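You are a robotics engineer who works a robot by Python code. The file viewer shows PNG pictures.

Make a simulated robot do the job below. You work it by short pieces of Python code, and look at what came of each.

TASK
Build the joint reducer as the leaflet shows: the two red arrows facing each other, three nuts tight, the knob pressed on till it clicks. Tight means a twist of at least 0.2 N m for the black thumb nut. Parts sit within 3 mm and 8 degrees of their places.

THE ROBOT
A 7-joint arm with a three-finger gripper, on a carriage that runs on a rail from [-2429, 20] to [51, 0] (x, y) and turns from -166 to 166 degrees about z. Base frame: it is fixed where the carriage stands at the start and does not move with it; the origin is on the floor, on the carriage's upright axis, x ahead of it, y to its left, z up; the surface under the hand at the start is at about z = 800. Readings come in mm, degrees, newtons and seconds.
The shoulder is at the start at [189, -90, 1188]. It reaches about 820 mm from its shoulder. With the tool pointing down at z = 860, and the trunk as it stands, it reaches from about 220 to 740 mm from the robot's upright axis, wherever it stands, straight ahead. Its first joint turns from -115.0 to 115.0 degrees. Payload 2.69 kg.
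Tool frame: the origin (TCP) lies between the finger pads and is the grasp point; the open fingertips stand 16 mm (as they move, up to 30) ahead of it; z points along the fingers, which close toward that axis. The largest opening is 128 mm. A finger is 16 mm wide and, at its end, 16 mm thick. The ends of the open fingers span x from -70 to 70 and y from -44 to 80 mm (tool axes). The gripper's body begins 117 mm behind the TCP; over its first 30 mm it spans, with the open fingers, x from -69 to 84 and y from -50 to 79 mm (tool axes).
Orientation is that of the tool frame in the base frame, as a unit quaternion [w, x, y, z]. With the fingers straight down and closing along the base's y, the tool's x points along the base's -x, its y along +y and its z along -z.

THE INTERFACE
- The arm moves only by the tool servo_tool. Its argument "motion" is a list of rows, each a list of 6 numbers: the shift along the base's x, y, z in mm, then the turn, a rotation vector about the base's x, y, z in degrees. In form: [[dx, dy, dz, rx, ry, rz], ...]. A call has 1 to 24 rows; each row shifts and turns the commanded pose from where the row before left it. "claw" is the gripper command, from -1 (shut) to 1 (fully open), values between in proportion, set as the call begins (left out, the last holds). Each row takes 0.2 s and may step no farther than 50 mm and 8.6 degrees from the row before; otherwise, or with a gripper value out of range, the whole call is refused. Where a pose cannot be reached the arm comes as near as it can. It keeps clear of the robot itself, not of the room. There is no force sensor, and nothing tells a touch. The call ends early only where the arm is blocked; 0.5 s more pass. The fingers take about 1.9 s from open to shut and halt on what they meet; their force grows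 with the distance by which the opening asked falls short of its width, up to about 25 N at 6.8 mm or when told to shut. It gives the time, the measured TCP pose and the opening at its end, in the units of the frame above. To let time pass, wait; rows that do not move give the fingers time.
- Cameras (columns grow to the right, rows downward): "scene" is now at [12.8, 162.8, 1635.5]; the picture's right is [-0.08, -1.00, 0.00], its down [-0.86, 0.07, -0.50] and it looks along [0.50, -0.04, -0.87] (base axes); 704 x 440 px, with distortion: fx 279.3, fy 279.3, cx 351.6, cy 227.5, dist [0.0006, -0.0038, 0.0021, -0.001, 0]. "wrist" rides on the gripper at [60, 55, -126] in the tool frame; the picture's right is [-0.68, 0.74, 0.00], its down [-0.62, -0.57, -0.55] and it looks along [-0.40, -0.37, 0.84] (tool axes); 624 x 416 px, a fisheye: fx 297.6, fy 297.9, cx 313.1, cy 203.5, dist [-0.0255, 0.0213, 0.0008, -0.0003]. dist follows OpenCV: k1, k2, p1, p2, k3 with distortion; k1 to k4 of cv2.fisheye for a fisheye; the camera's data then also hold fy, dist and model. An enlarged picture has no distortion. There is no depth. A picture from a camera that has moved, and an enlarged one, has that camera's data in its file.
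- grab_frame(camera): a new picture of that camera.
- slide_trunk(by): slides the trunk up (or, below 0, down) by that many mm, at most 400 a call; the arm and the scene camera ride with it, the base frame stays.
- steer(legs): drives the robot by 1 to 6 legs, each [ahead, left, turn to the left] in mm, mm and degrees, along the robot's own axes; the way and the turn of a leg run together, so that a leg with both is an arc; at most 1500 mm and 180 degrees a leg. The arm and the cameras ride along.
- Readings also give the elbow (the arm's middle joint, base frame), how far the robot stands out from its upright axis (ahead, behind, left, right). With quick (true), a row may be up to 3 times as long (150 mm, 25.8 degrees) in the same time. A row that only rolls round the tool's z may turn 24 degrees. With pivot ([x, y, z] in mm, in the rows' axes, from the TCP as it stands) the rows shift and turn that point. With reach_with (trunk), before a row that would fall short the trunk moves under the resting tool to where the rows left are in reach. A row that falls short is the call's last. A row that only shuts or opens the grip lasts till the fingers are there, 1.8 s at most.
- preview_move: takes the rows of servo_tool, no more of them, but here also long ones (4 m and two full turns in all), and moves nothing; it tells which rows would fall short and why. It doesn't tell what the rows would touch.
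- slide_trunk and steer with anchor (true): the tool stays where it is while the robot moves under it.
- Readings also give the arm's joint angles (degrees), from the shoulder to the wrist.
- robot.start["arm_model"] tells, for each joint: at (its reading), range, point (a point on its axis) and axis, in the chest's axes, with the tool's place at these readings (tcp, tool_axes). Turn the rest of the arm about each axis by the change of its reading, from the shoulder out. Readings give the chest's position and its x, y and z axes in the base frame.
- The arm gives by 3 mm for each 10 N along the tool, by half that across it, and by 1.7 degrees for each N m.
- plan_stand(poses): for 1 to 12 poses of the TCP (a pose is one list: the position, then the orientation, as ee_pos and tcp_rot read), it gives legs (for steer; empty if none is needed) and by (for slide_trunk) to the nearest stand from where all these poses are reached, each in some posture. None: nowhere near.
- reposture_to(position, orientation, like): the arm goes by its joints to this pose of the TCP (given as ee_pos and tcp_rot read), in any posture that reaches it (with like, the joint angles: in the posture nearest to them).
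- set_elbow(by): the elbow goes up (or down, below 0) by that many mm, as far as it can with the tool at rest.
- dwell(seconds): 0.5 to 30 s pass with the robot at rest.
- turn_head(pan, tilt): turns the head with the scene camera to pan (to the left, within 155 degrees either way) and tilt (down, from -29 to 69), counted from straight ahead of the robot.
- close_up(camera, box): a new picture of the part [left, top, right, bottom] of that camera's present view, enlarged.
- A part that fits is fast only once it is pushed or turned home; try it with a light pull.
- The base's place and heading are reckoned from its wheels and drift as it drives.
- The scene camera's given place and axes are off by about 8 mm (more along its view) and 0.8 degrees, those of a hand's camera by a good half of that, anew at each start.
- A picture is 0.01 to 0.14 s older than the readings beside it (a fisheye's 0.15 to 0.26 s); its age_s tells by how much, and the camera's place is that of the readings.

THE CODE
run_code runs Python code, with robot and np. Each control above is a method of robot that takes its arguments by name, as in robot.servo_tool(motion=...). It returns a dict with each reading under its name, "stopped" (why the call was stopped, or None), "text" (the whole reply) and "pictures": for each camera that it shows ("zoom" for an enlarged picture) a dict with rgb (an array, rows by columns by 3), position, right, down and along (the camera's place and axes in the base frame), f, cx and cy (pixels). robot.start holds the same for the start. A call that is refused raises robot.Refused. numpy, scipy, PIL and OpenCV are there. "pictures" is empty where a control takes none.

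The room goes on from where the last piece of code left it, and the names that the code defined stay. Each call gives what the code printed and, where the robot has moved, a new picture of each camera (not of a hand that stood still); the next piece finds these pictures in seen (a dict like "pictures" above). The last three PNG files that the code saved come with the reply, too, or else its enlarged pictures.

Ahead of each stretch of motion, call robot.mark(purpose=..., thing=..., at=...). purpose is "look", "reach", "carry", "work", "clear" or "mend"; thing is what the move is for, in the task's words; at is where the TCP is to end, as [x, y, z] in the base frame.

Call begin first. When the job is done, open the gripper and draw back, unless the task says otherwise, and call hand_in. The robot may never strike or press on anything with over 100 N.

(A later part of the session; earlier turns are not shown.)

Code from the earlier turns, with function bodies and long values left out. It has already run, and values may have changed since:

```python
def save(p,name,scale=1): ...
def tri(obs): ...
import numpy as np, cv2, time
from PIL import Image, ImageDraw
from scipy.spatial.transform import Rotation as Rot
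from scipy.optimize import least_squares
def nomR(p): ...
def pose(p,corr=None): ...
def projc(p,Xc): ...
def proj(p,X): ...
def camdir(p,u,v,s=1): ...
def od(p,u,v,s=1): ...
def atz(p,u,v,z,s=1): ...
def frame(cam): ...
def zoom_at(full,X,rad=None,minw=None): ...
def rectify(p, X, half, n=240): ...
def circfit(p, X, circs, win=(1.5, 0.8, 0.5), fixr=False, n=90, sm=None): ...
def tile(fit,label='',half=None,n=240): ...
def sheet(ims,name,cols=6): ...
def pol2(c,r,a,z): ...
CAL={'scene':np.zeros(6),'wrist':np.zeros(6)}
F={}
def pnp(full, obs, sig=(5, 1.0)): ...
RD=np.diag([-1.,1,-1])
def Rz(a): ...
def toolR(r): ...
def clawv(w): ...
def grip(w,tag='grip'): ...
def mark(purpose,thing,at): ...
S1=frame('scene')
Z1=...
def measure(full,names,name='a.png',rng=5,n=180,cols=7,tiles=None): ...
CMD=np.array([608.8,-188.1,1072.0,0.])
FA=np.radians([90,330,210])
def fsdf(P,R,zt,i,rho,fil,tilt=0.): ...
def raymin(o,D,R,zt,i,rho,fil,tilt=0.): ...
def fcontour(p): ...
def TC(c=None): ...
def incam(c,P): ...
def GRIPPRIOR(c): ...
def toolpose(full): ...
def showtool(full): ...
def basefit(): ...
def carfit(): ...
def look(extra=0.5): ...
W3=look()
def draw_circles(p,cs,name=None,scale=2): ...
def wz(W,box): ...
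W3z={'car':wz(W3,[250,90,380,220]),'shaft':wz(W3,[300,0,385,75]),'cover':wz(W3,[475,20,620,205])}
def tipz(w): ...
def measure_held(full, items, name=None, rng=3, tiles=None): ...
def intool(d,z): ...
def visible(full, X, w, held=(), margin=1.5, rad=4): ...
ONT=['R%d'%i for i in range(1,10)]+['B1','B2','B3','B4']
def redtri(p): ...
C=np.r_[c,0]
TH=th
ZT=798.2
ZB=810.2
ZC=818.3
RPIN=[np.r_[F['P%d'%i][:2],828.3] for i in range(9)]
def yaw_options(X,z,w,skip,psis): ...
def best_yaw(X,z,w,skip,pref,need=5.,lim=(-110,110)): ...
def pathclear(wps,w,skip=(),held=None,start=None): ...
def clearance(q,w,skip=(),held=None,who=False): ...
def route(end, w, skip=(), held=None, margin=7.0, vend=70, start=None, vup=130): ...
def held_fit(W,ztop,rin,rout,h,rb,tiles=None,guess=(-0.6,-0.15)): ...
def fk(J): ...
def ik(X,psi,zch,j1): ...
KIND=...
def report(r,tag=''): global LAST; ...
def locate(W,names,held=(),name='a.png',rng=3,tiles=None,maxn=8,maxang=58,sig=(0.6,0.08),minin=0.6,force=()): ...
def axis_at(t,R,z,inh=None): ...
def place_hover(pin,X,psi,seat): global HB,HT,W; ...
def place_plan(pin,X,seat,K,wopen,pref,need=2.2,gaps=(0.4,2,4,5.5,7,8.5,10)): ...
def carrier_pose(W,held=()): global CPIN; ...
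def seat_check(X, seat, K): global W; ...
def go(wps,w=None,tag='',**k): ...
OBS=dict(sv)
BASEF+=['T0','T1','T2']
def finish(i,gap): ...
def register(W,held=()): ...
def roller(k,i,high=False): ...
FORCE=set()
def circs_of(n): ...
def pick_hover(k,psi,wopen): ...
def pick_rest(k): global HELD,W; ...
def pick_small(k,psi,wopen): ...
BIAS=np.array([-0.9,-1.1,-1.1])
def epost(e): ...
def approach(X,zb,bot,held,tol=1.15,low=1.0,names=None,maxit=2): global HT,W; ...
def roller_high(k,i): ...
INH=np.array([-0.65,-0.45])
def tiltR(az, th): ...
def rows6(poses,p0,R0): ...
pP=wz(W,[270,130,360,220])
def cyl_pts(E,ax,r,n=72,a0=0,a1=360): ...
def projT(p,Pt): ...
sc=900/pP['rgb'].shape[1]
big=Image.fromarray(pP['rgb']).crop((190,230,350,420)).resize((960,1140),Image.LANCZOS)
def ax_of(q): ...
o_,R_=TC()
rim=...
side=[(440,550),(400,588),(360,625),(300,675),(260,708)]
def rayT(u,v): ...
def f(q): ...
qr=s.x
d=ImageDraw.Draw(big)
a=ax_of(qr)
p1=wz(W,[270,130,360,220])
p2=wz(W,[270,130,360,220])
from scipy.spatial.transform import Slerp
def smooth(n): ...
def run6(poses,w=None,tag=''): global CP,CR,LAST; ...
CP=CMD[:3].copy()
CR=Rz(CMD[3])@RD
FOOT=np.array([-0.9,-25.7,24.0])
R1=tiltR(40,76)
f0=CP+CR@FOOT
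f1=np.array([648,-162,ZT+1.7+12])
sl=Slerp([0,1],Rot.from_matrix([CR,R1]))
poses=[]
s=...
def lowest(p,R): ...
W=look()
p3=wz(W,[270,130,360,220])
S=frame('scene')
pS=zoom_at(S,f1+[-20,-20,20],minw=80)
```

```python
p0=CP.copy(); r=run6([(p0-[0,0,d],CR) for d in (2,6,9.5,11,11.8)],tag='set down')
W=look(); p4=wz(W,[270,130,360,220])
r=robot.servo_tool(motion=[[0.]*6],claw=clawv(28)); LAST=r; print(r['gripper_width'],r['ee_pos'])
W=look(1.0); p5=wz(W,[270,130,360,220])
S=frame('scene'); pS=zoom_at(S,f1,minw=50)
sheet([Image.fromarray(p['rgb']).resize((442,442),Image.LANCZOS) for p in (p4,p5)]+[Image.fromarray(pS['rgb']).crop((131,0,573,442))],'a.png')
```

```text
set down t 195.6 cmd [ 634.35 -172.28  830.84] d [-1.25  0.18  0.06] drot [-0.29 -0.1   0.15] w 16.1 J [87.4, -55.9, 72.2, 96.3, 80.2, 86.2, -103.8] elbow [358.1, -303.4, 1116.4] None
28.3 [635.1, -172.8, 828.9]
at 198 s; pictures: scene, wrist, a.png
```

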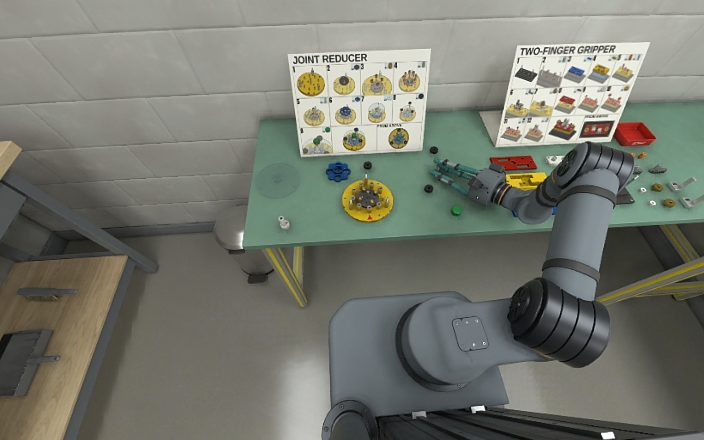

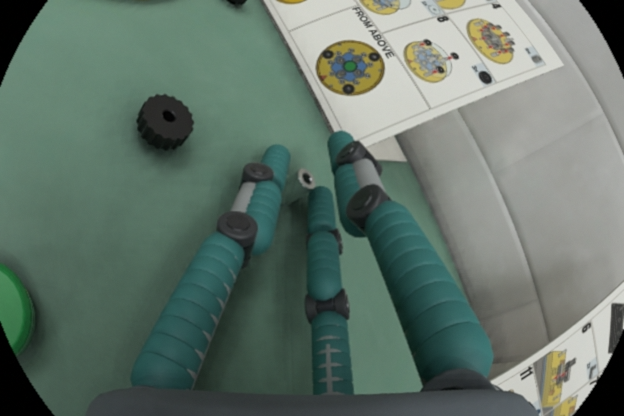

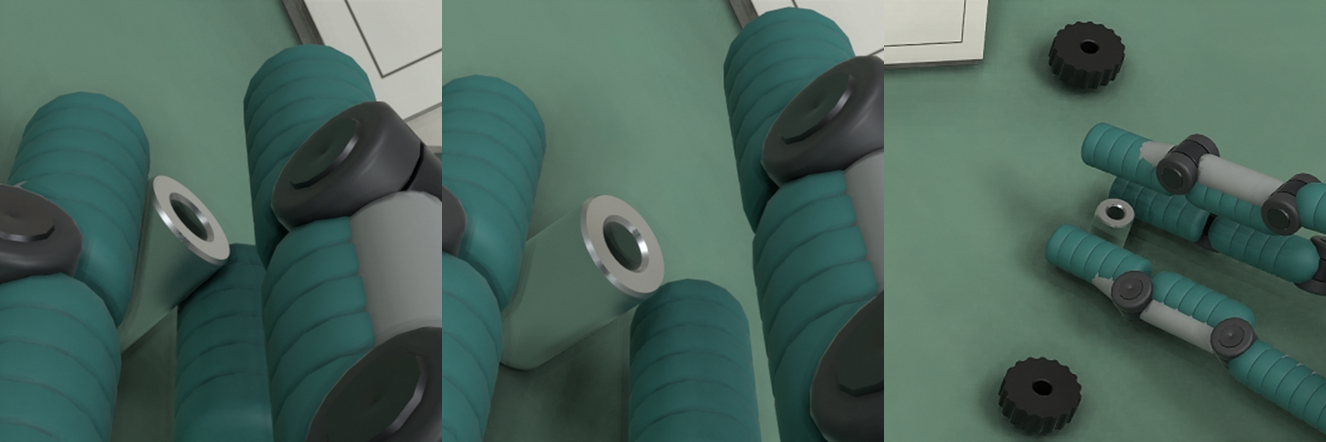

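```python
Xs=atz(pS,1115-884+131,211,820.2); Xw=atz(p5,(624-442)*624/442,245*624/442,820.2); print(Xs,Xw)
F['R3']=np.r_[(0.5*(Xs+Xw))[:2],820.2]; ONT.append('R3'); OBS['R3']=(*F['R3'][:2],7,820.3)
KIND['R']['ov']=9.5
psi=0.; K=KIND['R']; zg=K['top']-K['ov']+tipz(14); off=(Rz(psi)@RD@np.r_[INH,0])[:2]
end=np.r_[F['R3'][:2]-off,zg+K['ov']+5,psi]; end[:3]-=BIAS
TIP=np.array([0,0,29.]); a0=CP+CR@TIP; R2=Rz(psi)@RD; a2=end[:3]+R2@TIP
poses=[(CP+[0,0,d],CR) for d in (4,13,24)]; a1=a0+[0,0,24]
sl=Slerp([0,1],Rot.from_matrix([CR,R2])); top=a2+[0,0,16]
for s in smooth(15):
    Rs=sl(s).as_matrix(); poses.append((a1+(top-a1)*s+np.array([0,0,16*np.sin(np.pi*s**0.6)])-Rs@TIP,Rs))
poses+=[(end[:3]+[0,0,d],R2) for d in (9,3,0)]
print([round(lowest(*q),1) for q in poses], max(np.linalg.norm(r[3:]) for r in rows6(poses,CP,CR)))
mark('mend','steel roller',[F['R3'][0],F['R3'][1],zg])
r=run6(poses,tag='over roller'); CMD=end.copy()
W=look(); FORCE.add('R3'); t,ps,R=locate(W,ONT+BASEF+['N1','N2'],force=['R3'],maxang=62,rng=4); print(axis_at(t,R,t[2]-820.2)-F['R3'],W['ee'])
```

```text
[ 647.35 -162.47  820.2 ] [ 646.36 -162.64  820.2 ]
[np.float64(13.5), np.float64(22.5), np.float64(33.5), np.float64(39.6), np.float64(43.2), np.float64(45.8), np.float64(47.6), np.float64(48.6), np.float64(48.9), np.float64(48.6), np.float64(48.0), np.float64(47.2), np.float64(46.3), np.float64(45.5), np.float64(44.9), np.float64(44.4), np.float64(44.1), np.float64(43.9), np.float64(36.9), np.float64(30.9), np.float64(27.9)] 7.692251917153547
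over roller t 202.4 cmd [ 647.11 -161.01  855.07] d [-1.51 -0.59  0.03] drot [ 0.   -0.23  0.  ] w 28.3 J [44.9, -38.0, 43.7, 84.1, -16.2, 60.8, -23.4] elbow [440.9, -136.8, 1251.3] None
   seen: tool-cmd [-0.42 -0.89 -0.55] dpsi -0.13 tilt [ 0.29 -0.29] n 2 emax 0.10
[0.65 0.38 0.  ] [ 645.4 -162.   855.1]
at 203 s; pictures: scene, wrist, a.png
```

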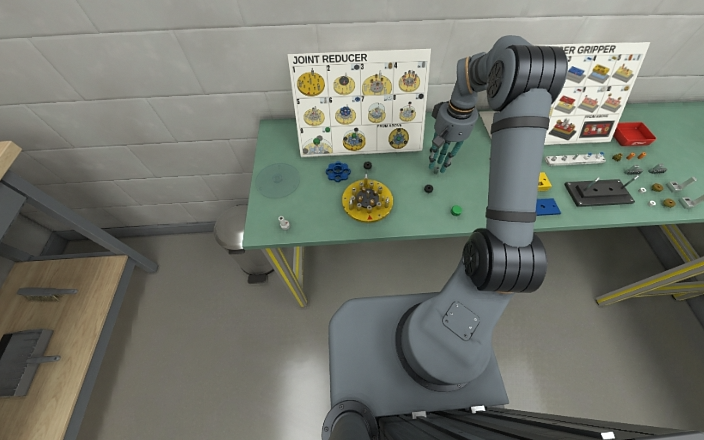

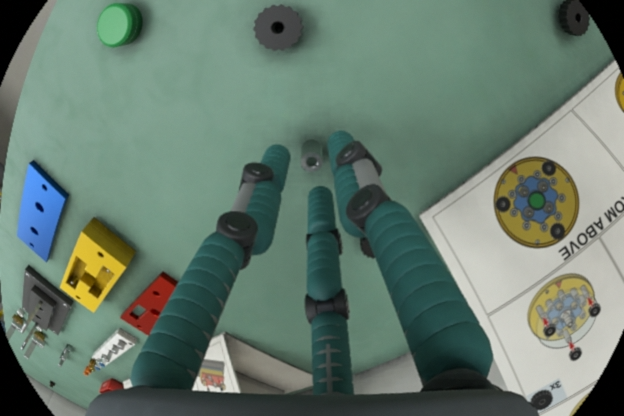

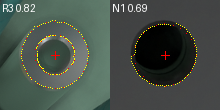

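```python
e=axis_at(t,R,t[2]-820.2)-F['R3']
go([(CMD[0]-0.6*e[0],CMD[1]-0.6*e[1],CMD[2]-(t[2]-zg),0,35)],tag='down')
W=look(); t,ps,R=locate(W,['N1'],force=['R3'],maxang=62,rng=3,name=None); print(axis_at(t,R,t[2]-820.2)-F['R3'],W['ee'],t)
grip(6.5); ONT.remove('R3'); OBS.pop('R3'); HELD=dict(K,k='R3',ztop=t[2]-820.2); print(HELD['ztop'])
assert 12.8<LAST['gripper_width']<14.5
_route=route
def route(end,w,skip=(),held=None,margin=9.,**k): return _route(end,w,skip,held,margin,**k)
place_hover('P2',RPIN[2],43,ZB); print(LAST['gripper_width'])
```

```text
down t 203.8 cmd [ 646.7 -161.2  840.     0. ] d [-1.3 -0.1 -1.2] w 28.3 J [ 45 -38  45  85 -15  58 -22] 
   seen: tool-cmd [-0.9   0.09 -0.91] dpsi -0.20 tilt [ 0.23 -0.26] n 2 emax 0.04
[-0.31  1.04  0.  ] [ 645.4 -161.3  838.8] [ 645.81 -161.14  839.11]
grip t 205.0 cmd [ 646.7 -161.2  840.     0. ] d [-1.3 -0.1 -1.3] w 13.3 J [ 45 -38  45  85 -15  58 -22] 
18.906631826349326
over P2 t 207.4 cmd [538.6  31.7 874.3  43. ] d [-0.8 -1.  -0.4] w 13.3 J [ 44 -67  28 110 -13  49 -32] 
   seen: tool-cmd [-0.7  -0.94 -0.39] dpsi 0.01 tilt [0.07 0.21] n 7 emax 0.29
   in hand [-0.37 -0.81 18.91] [-0.24 -0.56 40.41] 0.72 0.97 bottom - pin [-0.17 -0.15  5.15]
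13.3
at 208 s; pictures: scene, wrist, a.png
```

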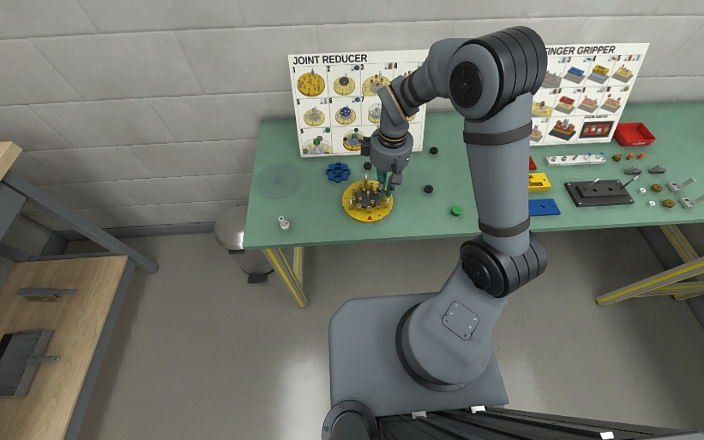

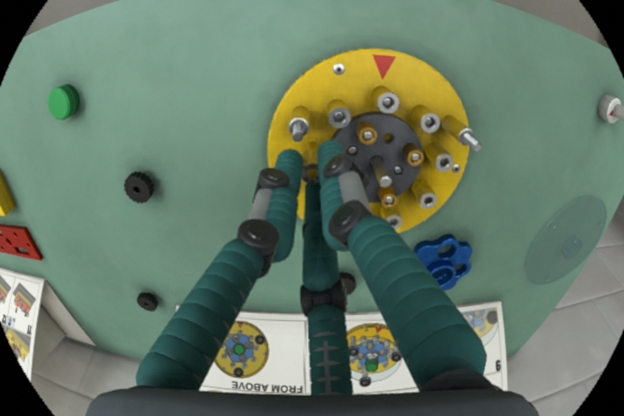

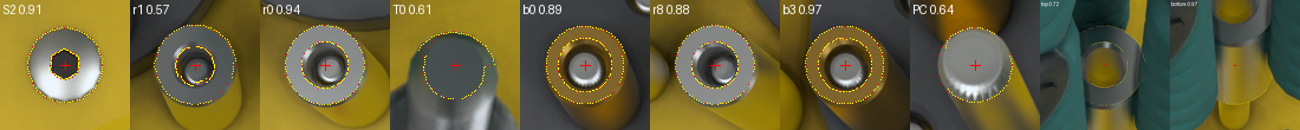

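```python
finish(2,11.3)
for k in ('shaft',): W3z[k]['pose']=W3['pose']
p=W3z['shaft']; XS=F['SH'].copy(); print('SH',XS)
Z1['shaft']['pose']=S1['pose']
tr=redtri(p); tr2=redtri(Z1['shaft'])
tip=tr[tr[:,1].argmax()]; tip2=tr2[tr2[:,0].argmax()]
X,e=tri([od(p,*tip),od(Z1['shaft'],*tip2)]); print('arrow tip',X,e,np.degrees(np.arctan2(*(X-XS)[1::-1])),np.linalg.norm((X-XS)[:2]))
for z in (X[2],):
    f=circfit(p,np.r_[XS[:2]+[1.2,-2.7],z],[(12.5,0)],win=(1.2,0.6,0.3)); d=(f['c']-XS)[:2]; print('cam top',f['c'],f['r'],np.linalg.norm(d),np.degrees(np.arctan2(d[1],d[0])))
    print([atz(p,*q,z)-XS for q in tr])
sheet([tile(f,'cam',n=400),Image.fromarray(rectify(p,XS,10,400))],'a.png')
```

```text
insert t 209.0 cmd [538.7  31.8 862.8  43. ] d [-0.3 -0.6  0.9] w 13.3 J [ 44 -68  30 111 -12  46 -31] 
   seen: tool-cmd [-0.71 -0.8  -0.49] dpsi 0.04 tilt [0.03 0.05] n 4 emax 0.13
   in hand [-0.39 -0.79 18.91] 0.73 top - pin [ 0.34 -0.01] gap 11.20
open t 210.0 cmd [538.7  31.8 862.8  43. ] d [-3.1 -1.1 -1.3] w 19.0 J [ 44 -68  29 111 -12  46 -31] 
   seen: tool-cmd [-1.96 -0.79 -0.42] dpsi 0.06 tilt [0.11 0.08] n 6 emax 0.13
   seat check: offset [ 0.26 -0.11] = height 0.5 inl 0.90
   landmark r2 [-0.14  0.  ]
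SH [473.84 328.53 846.24]
arrow tip [480.97 315.69 813.22] [np.float64(0.3939965723308007), np.float64(0.3939965723309133)] -60.94561133435372 14.68484870783737
cam top [475.29 325.52 813.22] [12.84] 3.3378000024169583 -64.31342850003095
[array([  0.46,  -8.4 , -33.02]), array([  7.31, -13.19, -33.02]), array([  6.87,  -5.8 , -33.02])]
at 211 s; pictures: scene, wrist, b.png, c.png, a.png
```

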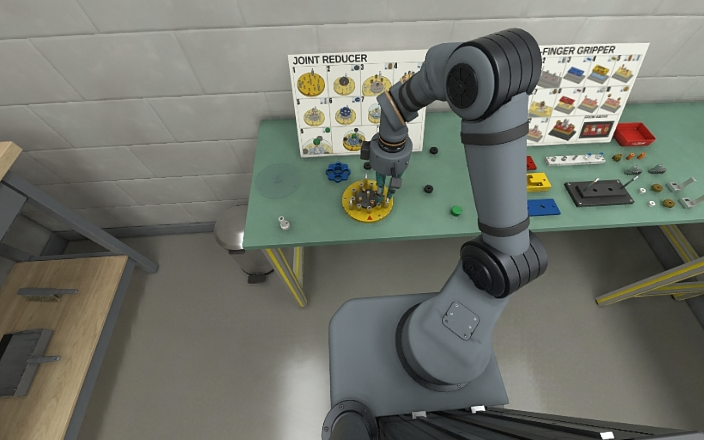

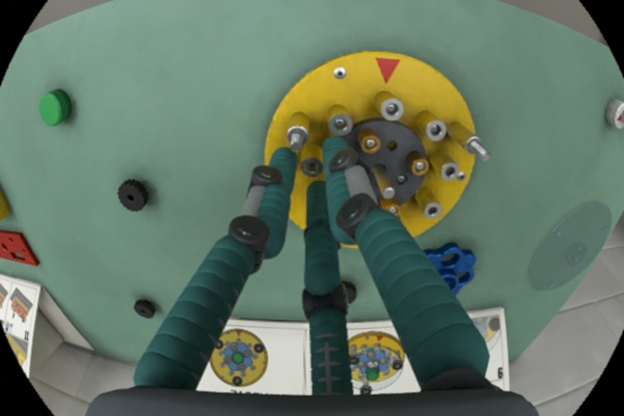

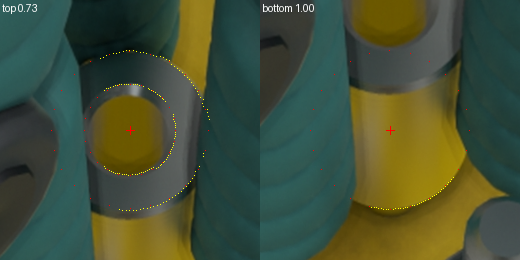

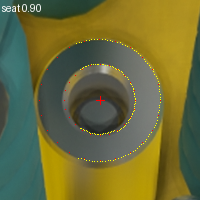

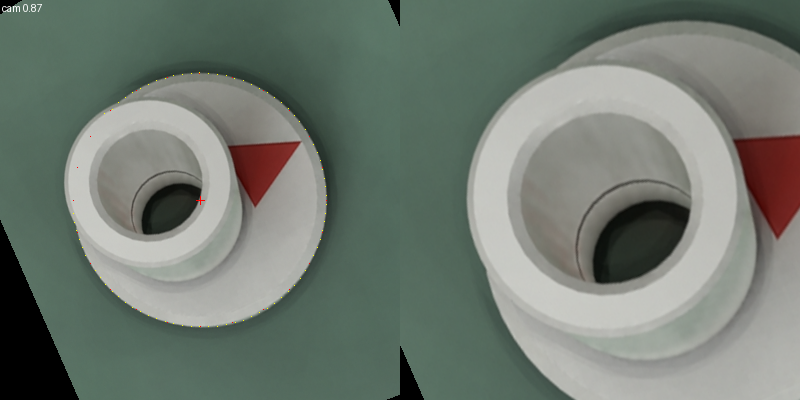

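```python
OBS['SH']=(*XS[:2],7,847); OBS['cam']=(XS[0]+1.5,XS[1]-2.8,13,812.3)
psi=50.; zg=846.6-16+tipz(14); off=(Rz(psi)@RD@np.r_[INH,0])[:2]
end=np.r_[XS[:2]-off,zg+21,psi]; end[:3]-=BIAS
wps=route(end,24,vend=70); print(np.array([w[:4] for w in wps]))
print(pathclear(wps[:1],24))
mark('reach','eccentric shaft',[XS[0],XS[1],zg])
go(wps,tag='over shaft')
W=look(); t,ps,R=locate(W,BASEF,force=['SH'],maxang=64,rng=4,name='c.png'); print(axis_at(t,R,t[2]-XS[2])-XS)
p=wz(W,[265,115,355,205]); Image.fromarray(p['rgb']).resize((800,800),Image.LANCZOS).save('a.png')
S=frame('scene'); S['pose']=pose(S,CAL['scene']); pS=zoom_at(S,XS-[0,0,20],minw=50); save(pS,'b.png')
```

```text
[[538.72  31.77 900.8   43.  ]
 [473.98 329.42 891.47  50.  ]
 [473.98 329.42 881.47  50.  ]]
(np.float64(1.0859438789901787), 'P1')
over shaft t 213.3 cmd [474.  329.4 881.5  50. ] d [-2.9 -0.3 -1.5] w 19.0 J [ 10 -70  38  88 -17  63  -7] 
   seen: tool-cmd [-3.2  -0.43 -1.05] dpsi -0.12 tilt [0.19 0.11] n 8 emax 0.26
[-2.36  0.79 -0.  ]
at 214 s; pictures: scene, wrist, c.png, a.png, b.png
```

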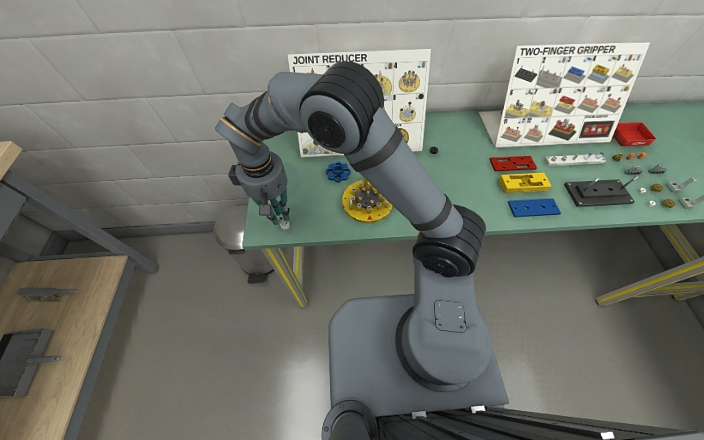

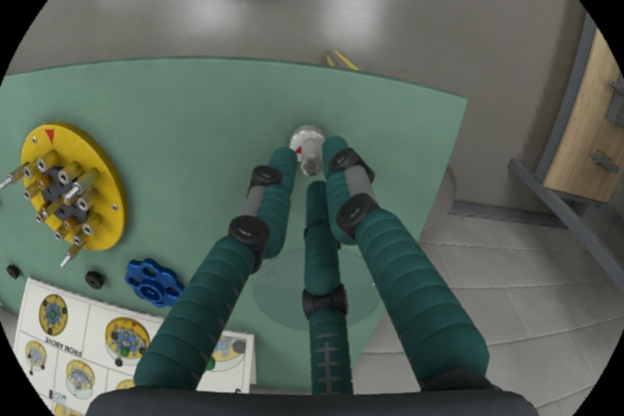

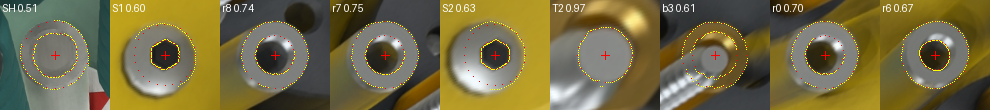

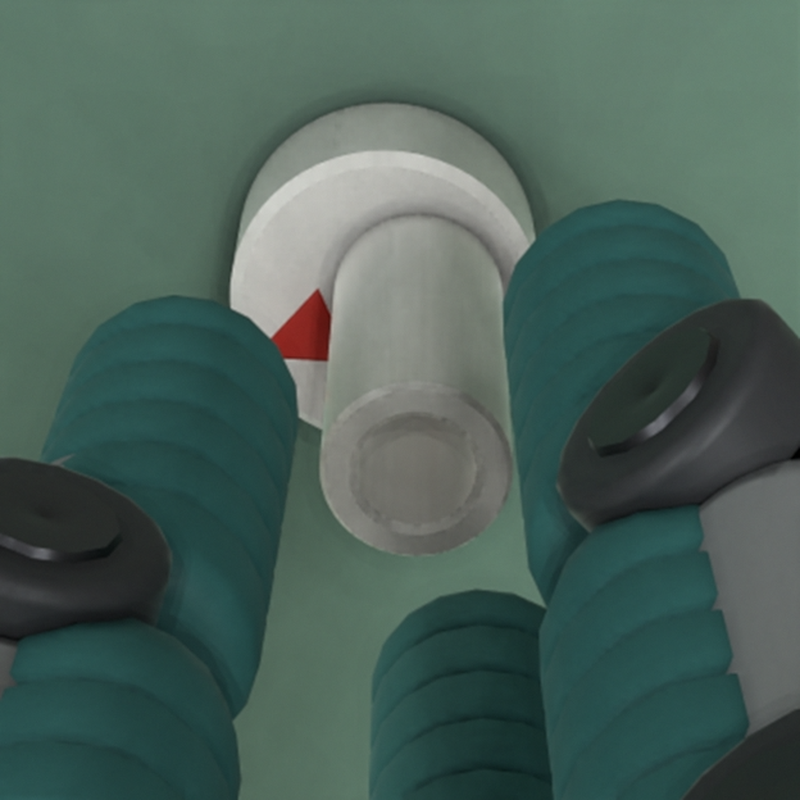

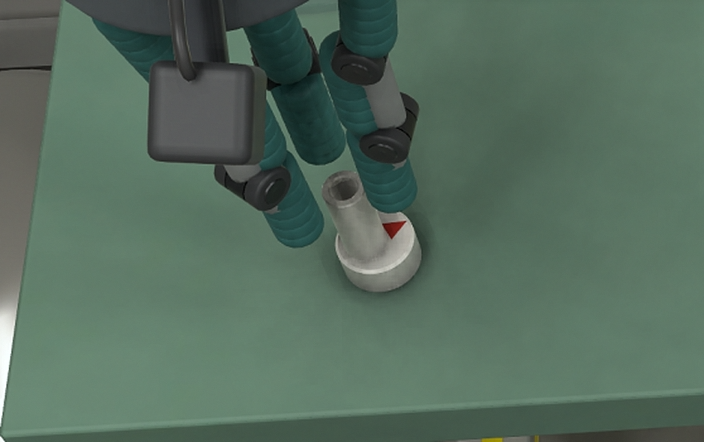

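```python
p3=W3z['shaft']; a=np.degrees(np.arctan2(*(pose(W)[0]-XS)[1::-1])); Xc=np.r_[XS[:2]+[1.5,-2.9],812.5]
f1=circfit(p,Xc,[(12.3,1,None,(a-55,a+70))],win=(0.6,0.35,0.25)); f2=circfit(p3,Xc,[(12.3,0,None,(-160,30))],win=(0.4,0.3,0.2)); print(f1['c']-XS,f1['r'],f2['c']-XS,f2['r'])
Xc,e=tri([(W['pose'][0],W['pose'][1]@f1['d']),(W3['pose'][0],W3['pose'][1]@f2['d'])]); d=(Xc-XS)[:2]; print('cam',Xc,e,np.linalg.norm(d),np.degrees(np.arctan2(d[1],d[0])))
g1=circfit(p,np.r_[XS[:2],812.5],[(7,1,None,(a-60,a+60))],win=(0.6,0.3),fixr=True); print('shaft root',g1['c']-XS)
g2=circfit(p,np.r_[Xc[:2],ZT+0.6],[(13,-1,None,(a-60,a+60))],win=(0.8,0.3),fixr=True); print('cam foot',g2['c']-Xc)
sheet([tile(k,'',n=300) for k in (f1,f2,g1,g2)],'a.png')
```

```text
[  1.65  -2.26 -33.74] [11.98] [  1.62  -2.93 -33.74] [11.95]
cam [475.46 325.94 812.53] [np.float64(0.33351538975832756), np.float64(0.3335153897582885)] 3.059214124066215 -57.96726583054611
shaft root [  0.05   0.35 -33.74]
cam foot [  0.28   0.39 -13.73]
at 214 s; pictures: a.png
```

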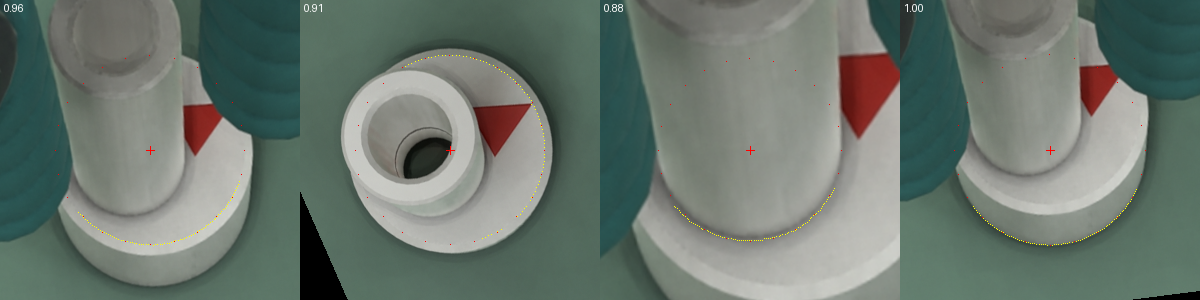

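```python
e=np.array([-2.4,0.45]); e0=t[:2]-CMD[:2]; x,y=CMD[:2]-e+e0-epost(e0)
go([(x,y,CMD[2]-3.5,psi,18,1.5),(x,y,CMD[2]-(t[2]-zg),psi,45)],w=26,tag='down')
W=look(); t,ps,R=locate(W,BASEF,force=['SH'],maxang=66,rng=3,name=None); e=axis_at(t,R,t[2]-XS[2])-XS; print(e,t)
if np.linalg.norm(e[:2])>1.5: go([(CMD[0]-0.6*e[0],CMD[1]-0.6*e[1],CMD[2],psi,15)],tag='centre')
grip(6.5)
W=look(); t,ps,R=locate(W,BASEF,maxang=66,rng=3,name=None); WS=W; ps_pick=ps; zsh=t[2]-ZT; print(t,ps,W['ee'],zsh)
pS0=wz(W,[275,115,355,195]); Image.fromarray(pS0['rgb']).resize((800,800),Image.LANCZOS).save('a.png')
```

```text
down t 214.9 cmd [475.5 329.2 860.4  50. ] d [-0.8 -1.9 -1.3] w 26.6 J [ 11 -70  41  89 -16  59  -6] 
   seen: tool-cmd [-2.12 -0.56 -1.95] dpsi -0.13 tilt [-0.   -0.03] n 6 emax 0.28
[0.27 0.35 0.  ] [473.34 328.67 858.46]
grip t 216.7 cmd [475.5 329.2 860.4  50. ] d [-0.8 -1.8 -0.9] w 13.2 J [ 11 -70  41  89 -16  59  -6] 
   seen: tool-cmd [-1.92 -0.35 -1.76] dpsi -0.19 tilt [ 0.02 -0.03] n 5 emax 0.24
[473.54 328.89 858.65] 49.811311052955794 [474.7 327.4 859.5] 60.45254158965315
at 217 s; pictures: scene, wrist, a.png
```

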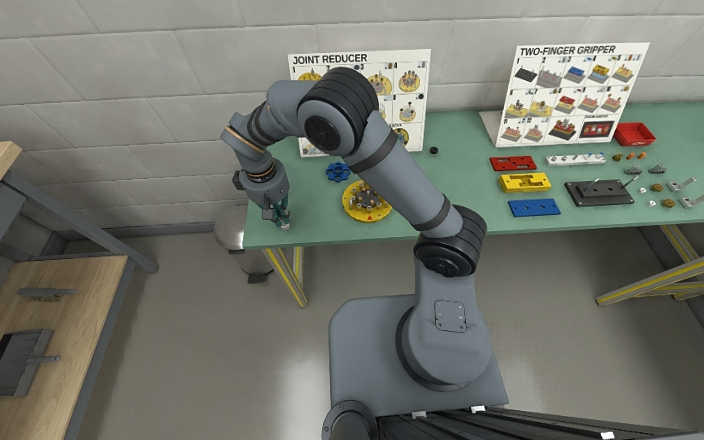

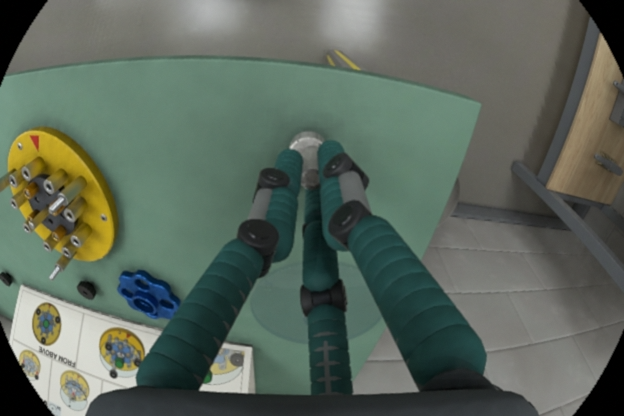

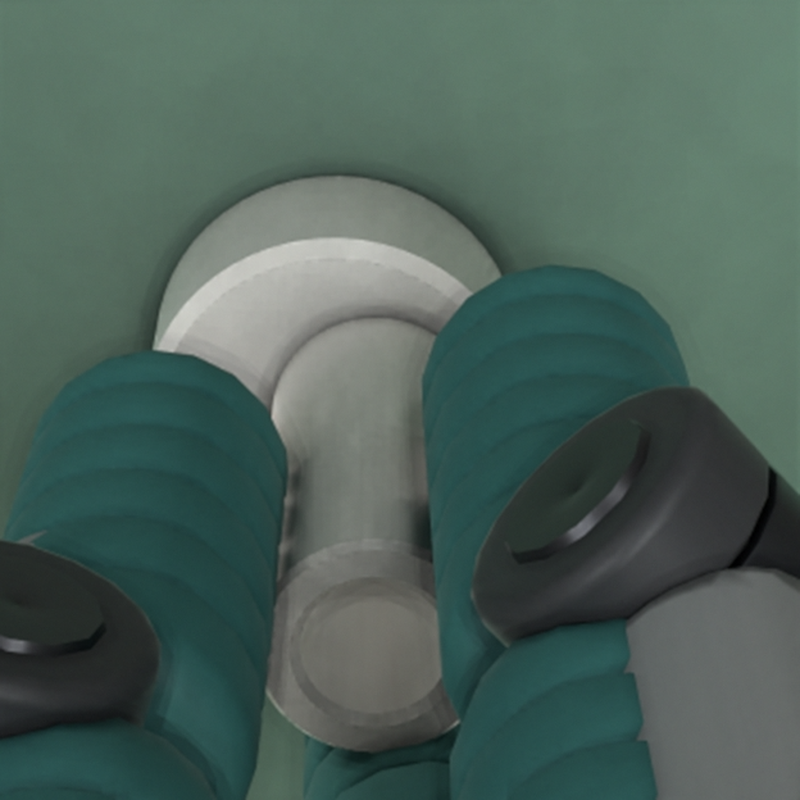

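```python
zsh=60.7; PCX=np.r_[F['PC'][:2],848.3]; psi=ps_pick+(TH-300.7)+0.1; off=(Rz(psi)@RD@np.r_[INH,0])[:2]
OBS.pop('SH'); OBS.pop('cam')
end=np.r_[PCX[:2]-off,PCX[2]+5+zsh,psi]; end[:3]-=BIAS*[1,1,0.5]
wps=route(end,14,held=(16,zsh),vend=60); print(np.array([w[:4] for w in wps]))
mark('carry','eccentric shaft',[PCX[0],PCX[1],ZC+zsh])
go(wps,tag='over PC')
HS=[(7,12,47),(16,46,zsh)]
W=look(); HT=locate(W,BASEF,held=HS,maxn=9,name='c.png'); t,ps,R=HT
def shaft_fit(W):
    t,R=toolpose(W); p=wz(W,[275,115,355,195]); a=np.degrees(np.arctan2(*(pose(W)[0]-t)[1::-1])); ex=pol2([0,0],3,TH,0); X=axis_at(t,R,zsh-14.3)
    g1=circfit(p,X,[(7,0,None,(a-25,a+65))],win=(0.8,0.4,0.3),fixr=True,n=50)
    g2=circfit(p,X+ex,[(12,0,None,(a-40,a+60))],win=(0.55,0.35,0.25),fixr=True)
    g3=circfit(p,X+ex-[0,0,13.5],[(13,0,None,(a-55,a+60))],win=(0.8,0.4,0.3),fixr=True)
    g4=circfit(p,axis_at(t,R,zsh-48.7),[(5.2,0,None,(a-30,a+210))],win=(0.5,0.3,0.25),fixr=True)
    d=(g2['c']-g1['c'])[:2]; print('   root',(g1['c']-t)@R,'top',(g4['c']-t)@R,'cam dir %.1f ecc %.2f'%(np.degrees(np.arctan2(d[1],d[0]))%360,np.linalg.norm(d)),'foot axis',(g3['c']-ex-t)@R)
    sheet([tile(k,'',n=260) for k in (g1,g2,g3,g4)],'a.png'); return (g3['c']-ex-t)@R
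bot=shaft_fit(W); print('bottom - pin',t+R@bot-PCX)
```

```text
[[475.46 329.24 922.41  50.  ]
 [547.86  77.84 930.55 -71.14]
 [547.86  77.84 914.55 -71.14]]
over PC t 221.7 cmd [547.9  77.8 914.6 -71.1] d [-2.6 -1.8 -1.5] w 13.2 J [ 37 -66  25 104 -16  59  84] 
   seen: tool-cmd [-1.42  0.15 -1.78] dpsi -0.06 tilt [ 0.14 -0.32] n 9 emax 0.22
   root [-0.54 -0.78 46.4 ] top [-0.77 -0.42 12.  ] cam dir 172.5 ecc 2.92 foot axis [-0.37 -0.7  59.9 ]
bottom - pin [-0.52  1.58  4.57]
at 222 s; pictures: scene, wrist, c.png, a.png
```

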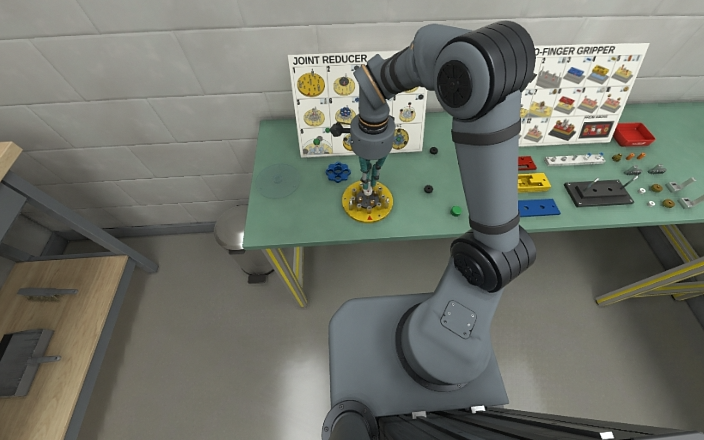

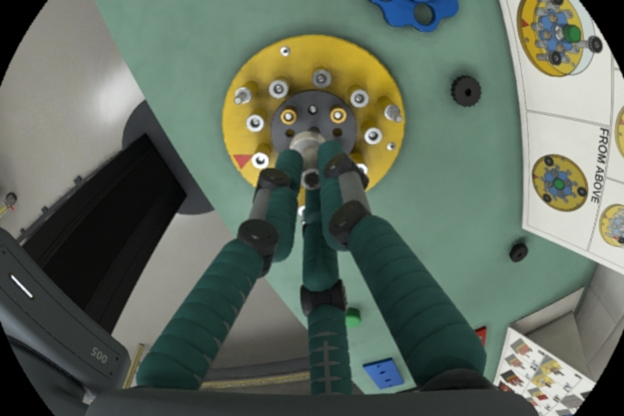

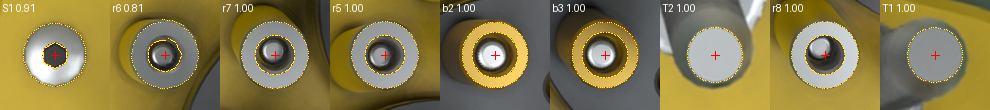

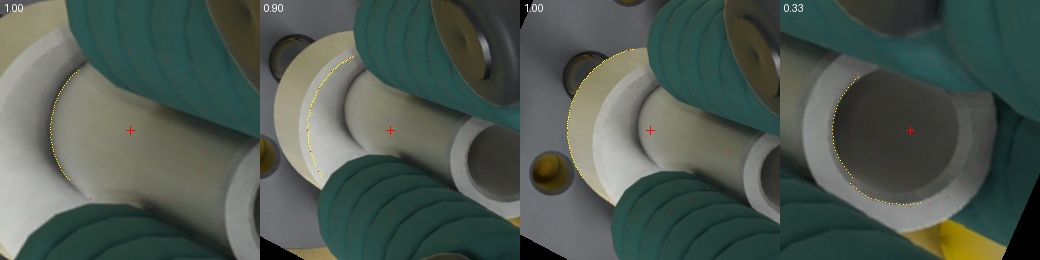

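```python
t,R,err=approach(PCX,zsh,np.r_[bot[:2],zsh],HS,names=BASEF); assert np.linalg.norm(err)<1.3
x,y=CMD[:2]-0.7*err
go([(x,y,CMD[2]-0.7,CMD[3],14,0.4),(x,y,CMD[2]-(t[2]-zsh-PCX[2])-7,CMD[3],22)],tag='enter')
W=look(); t,ps,R=locate(W,BASEF,held=HS,maxn=7,name=None); b2=shaft_fit(W); print('bottom - pin',t+R@b2-PCX)
assert np.linalg.norm(b2[:2]-bot[:2])<0.6 and t[2]-zsh<PCX[2]-4.5
go([(CMD[0],CMD[1],CMD[2]-(t[2]-zsh-ZC),CMD[3],35)],tag='seat')
W=look(); t,ps,R=locate(W,BASEF,held=HS,maxn=7,name=None); b2=shaft_fit(W); print('gap',t[2]-zsh-ZC,'psi',ps,'bottom - pin',t+R@b2-PCX)
def scene_loc(names):
    S=frame('scene'); Vs=measure(S,names,None,rng=3); ns=[k for k in Vs if Vs[k]['inl']>0.7]
    for it in range(3):
        S['pose'],q,e=pnp(S,[(F[k],Vs[k]['d']) for k in ns],sig=(0.5,0.03))
        if e.max()<0.35: break
        ns.pop(int(e.argmax()))
    print('   scene',q,len(ns),'%.2f'%e.max()); return S
S=scene_loc(['S1','S2','r0','r8','r7','r1','T0','T2']); pS=zoom_at(S,np.r_[C[:2],832],minw=44)
sheet([Image.fromarray(pS['rgb']),Image.fromarray(rectify(pS,np.r_[C[:2],832.6],24,442))],'b.png')
```

```text
align t 222.6 cmd [548.2  76.8 912.5 -71.1] d [-2.4 -1.2 -1.9] w 13.2 J [ 38 -66  26 104 -16  58  84] 
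   seen: tool-cmd [-1.02  0.24 -1.84] dpsi -0.01 tilt [ 0.08 -0.42] n 6 emax 0.16
   bottom - pin [0.31 0.52 1.63]
enter t 224.0 cmd [547.9  76.4 903.8 -71.1] d [-1.3 -0.3 -2.4] w 13.2 J [ 38 -67  26 105 -15  56  85] 
   seen: tool-cmd [-1.09  0.28 -1.56] dpsi 0.03 tilt [ 0.13 -0.42] n 7 emax 0.17
   root [-0.55 -0.78 46.4 ] top [-0.77 -0.43 12.  ] cam dir 172.3 ecc 2.92 foot axis [-0.36 -0.71 59.9 ]
bottom - pin [-0.    0.26 -5.92]
seat t 225.6 cmd [547.9  76.4 880.6 -71.1] d [-1.4 -1.6 -2.1] w 13.2 J [ 39 -67  29 106 -14  51  86] 
   seen: tool-cmd [-1.48  0.11 -1.92] dpsi 0.02 tilt [ 0.16 -0.42] n 6 emax 0.17
   root [-0.55 -0.8  46.4 ] top [-0.77 -0.42 12.  ] cam dir 172.0 ecc 2.90 foot axis [-0.38 -0.74 59.9 ]
gap -0.36095380574238334 psi -71.11978351569739 bottom - pin [ -0.41   0.08 -29.56]
   scene [ 0.09  0.03 -0.01 -0.   -0.   -0.  ] 5 0.22
at 226 s; pictures: scene, wrist, a.png, b.png
```

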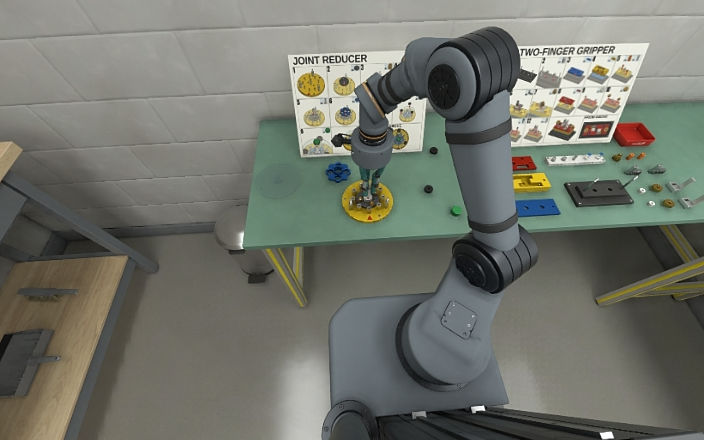

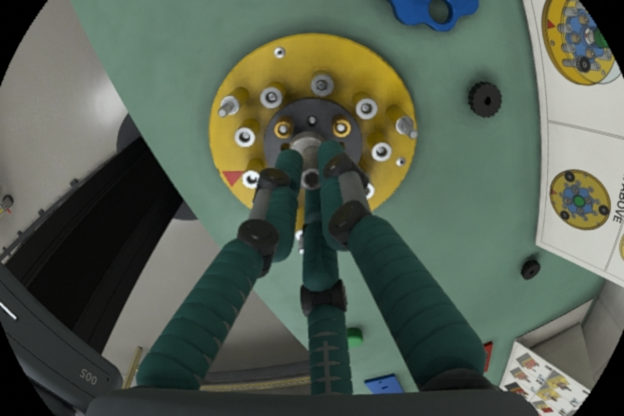

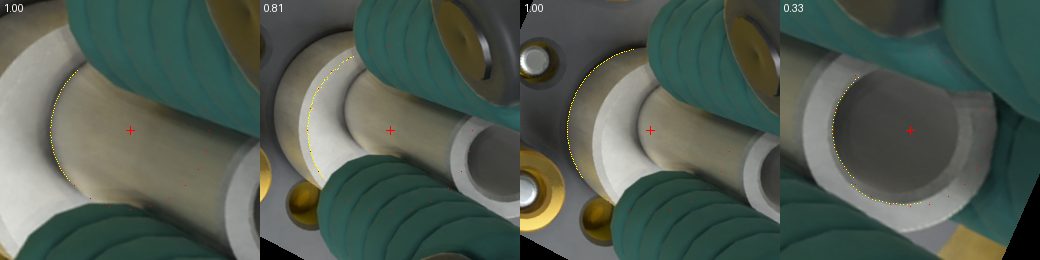

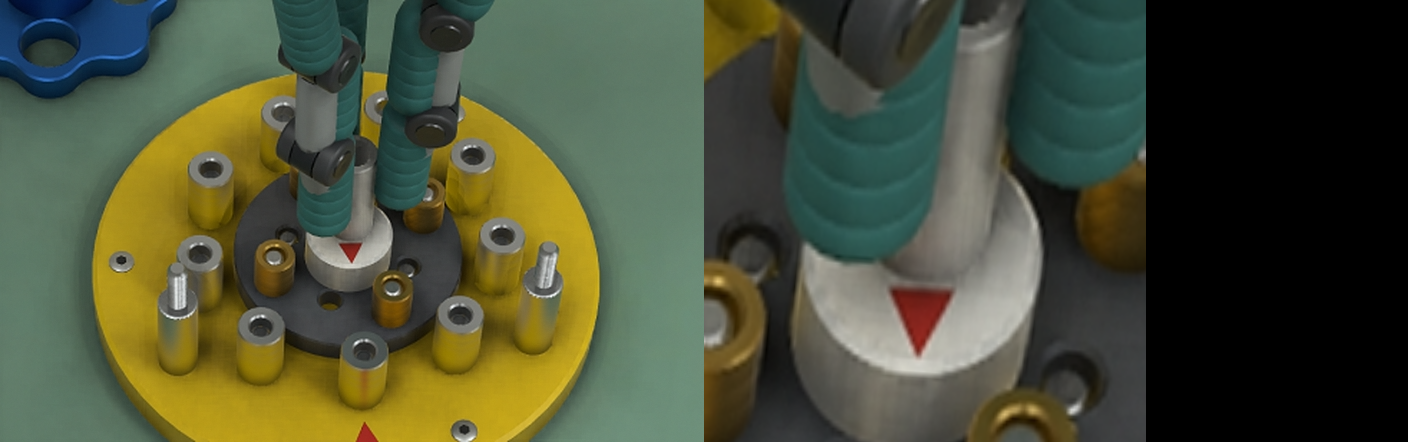

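```python
mark('work','eccentric shaft',CMD[:3])
go([(CMD[0],CMD[1],CMD[2],CMD[3]+2.1,10)],tag='twist')
mark('clear','eccentric shaft',CMD[:3]+[0,0,25])
grip(42,'open')
OBS['PC']=(C[0],C[1],7,867.3); OBS['cam']=(C[0]-3,C[1],13,832.6); BASEF.remove('PC')
W=look(); t,ps,R=locate(W,BASEF,maxn=8,name=None); register(W)
p=wz(W,[265,115,355,205]); S=scene_loc(['S1','S2','r0','r8','r7','r1','T0','T2']); pS=zoom_at(S,np.r_[C[:2],832],minw=44)
tr=np.array([atz(pS,*q,832.6) for q in redtri(dict(rgb=np.where((np.hypot(*(np.mgrid[:pS['rgb'].shape[0],:pS['rgb'].shape[1]][::-1]-proj(pS,pol2(C,10,TH,832.6))[0][:,None,None]))<22)[...,None],pS['rgb'],0)))]); i=tr[:,0].argmin(); d=tr[i]-np.delete(tr,i,0).mean(0); print('arrow',np.degrees(np.arctan2(d[1],d[0]))%360,np.degrees(np.arctan2(*(tr[i]-C)[1::-1]))%360)
pD=zoom_at(S,F['DH']-[0,0,8],minw=44)
sheet([Image.fromarray(rectify(p,np.r_[C[:2],832.6],24,500)),Image.fromarray(rectify(pD,np.r_[F['DH'][:2],807],50,500))],'a.png')
print(F['DH'])
```

```text
twist t 226.7 cmd [547.9  76.4 880.6 -69. ] d [-1.4 -1.5 -2.1] w 13.2 J [ 39 -67  29 106 -13  51  84] 
open t 227.8 cmd [547.9  76.4 880.6 -69. ] d [-0.5 -0.8 -1.9] w 42.6 J [ 39 -68  30 106 -13  51  84] 
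   seen: tool-cmd [-1.33  0.28 -2.59] dpsi -0.02 tilt [ 0.21 -0.34] n 8 emax 0.19
   scene [ 0.07  0.01  0.06  0.    0.   -0.01] 6 0.24
arrow 177.9513473309306 177.0524171065661
[669.98 160.74 817.61]
at 228 s; pictures: scene, wrist, a.png
```

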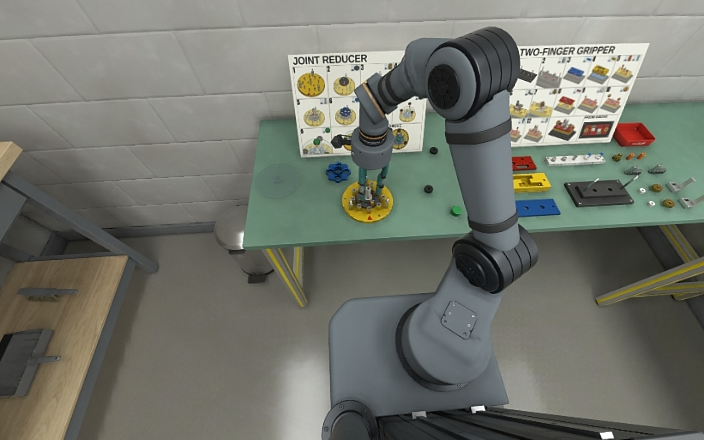

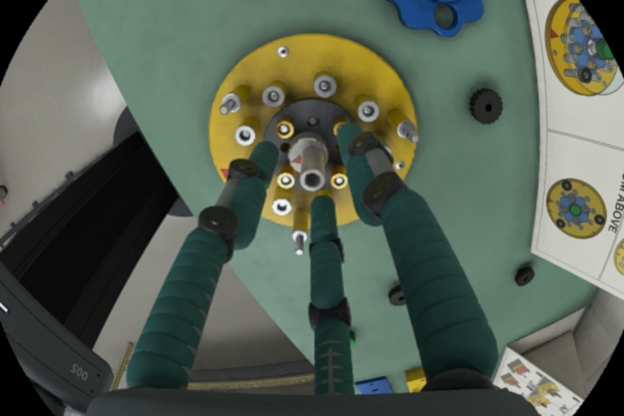

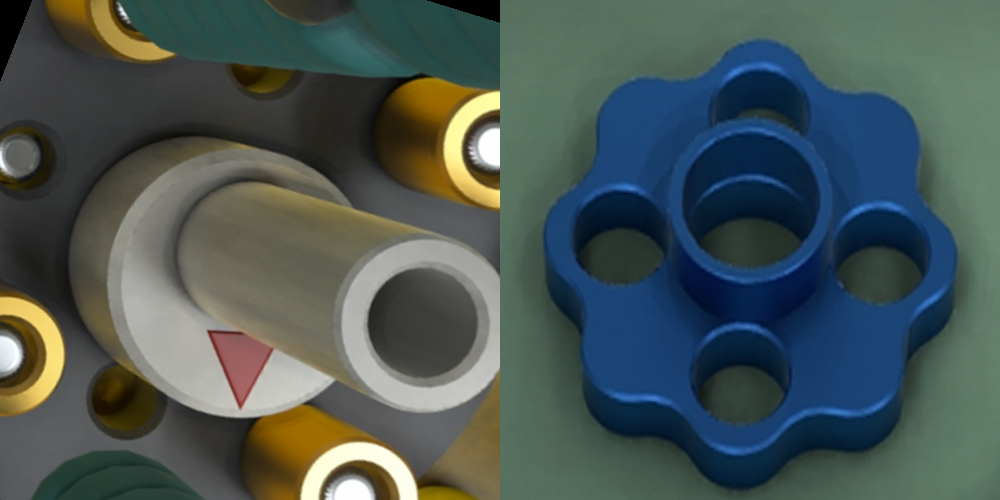

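```python
XD=F['DH'].copy(); psi=-60.; off=(Rz(psi)@RD@np.r_[INH,0])[:2]
OBS['DH']=(*XD[:2],16.5,818.5); OBS['disc']=(*XD[:2],43,809)
end=np.r_[XD[:2]-off,818.5+30+6,psi]; end[:3]-=BIAS
wps=route(end,42,vend=70); print(np.array([w[:4] for w in wps]))
mark('reach','blue disc',[XD[0],XD[1],840])
go(wps,tag='over disc')
W=look(); t,ps,R=locate(W,BASEF+['N3'],maxang=60,maxn=10,rng=3,name='c.png'); WD=W
pD1=wz(W,[245,95,385,235]); Image.fromarray(pD1['rgb']).resize((1000,1000),Image.LANCZOS).save('a.png')
```

```text
[[547.95  76.39 906.56 -69.04]
 [670.95 162.63 889.6  -60.  ]
 [670.95 162.63 855.6  -60.  ]]
over disc t 230.5 cmd [670.9 162.6 855.6 -60. ] d [-2.5  2.5 -3.4] w 42.6 J [ 17 -44  51  71 -19  69  68] 
   seen: tool-cmd [-1.6   1.49 -2.68] dpsi -0.37 tilt [-0.08 -0.15] n 3 emax 0.09
at 231 s; pictures: scene, wrist, c.png, a.png
```

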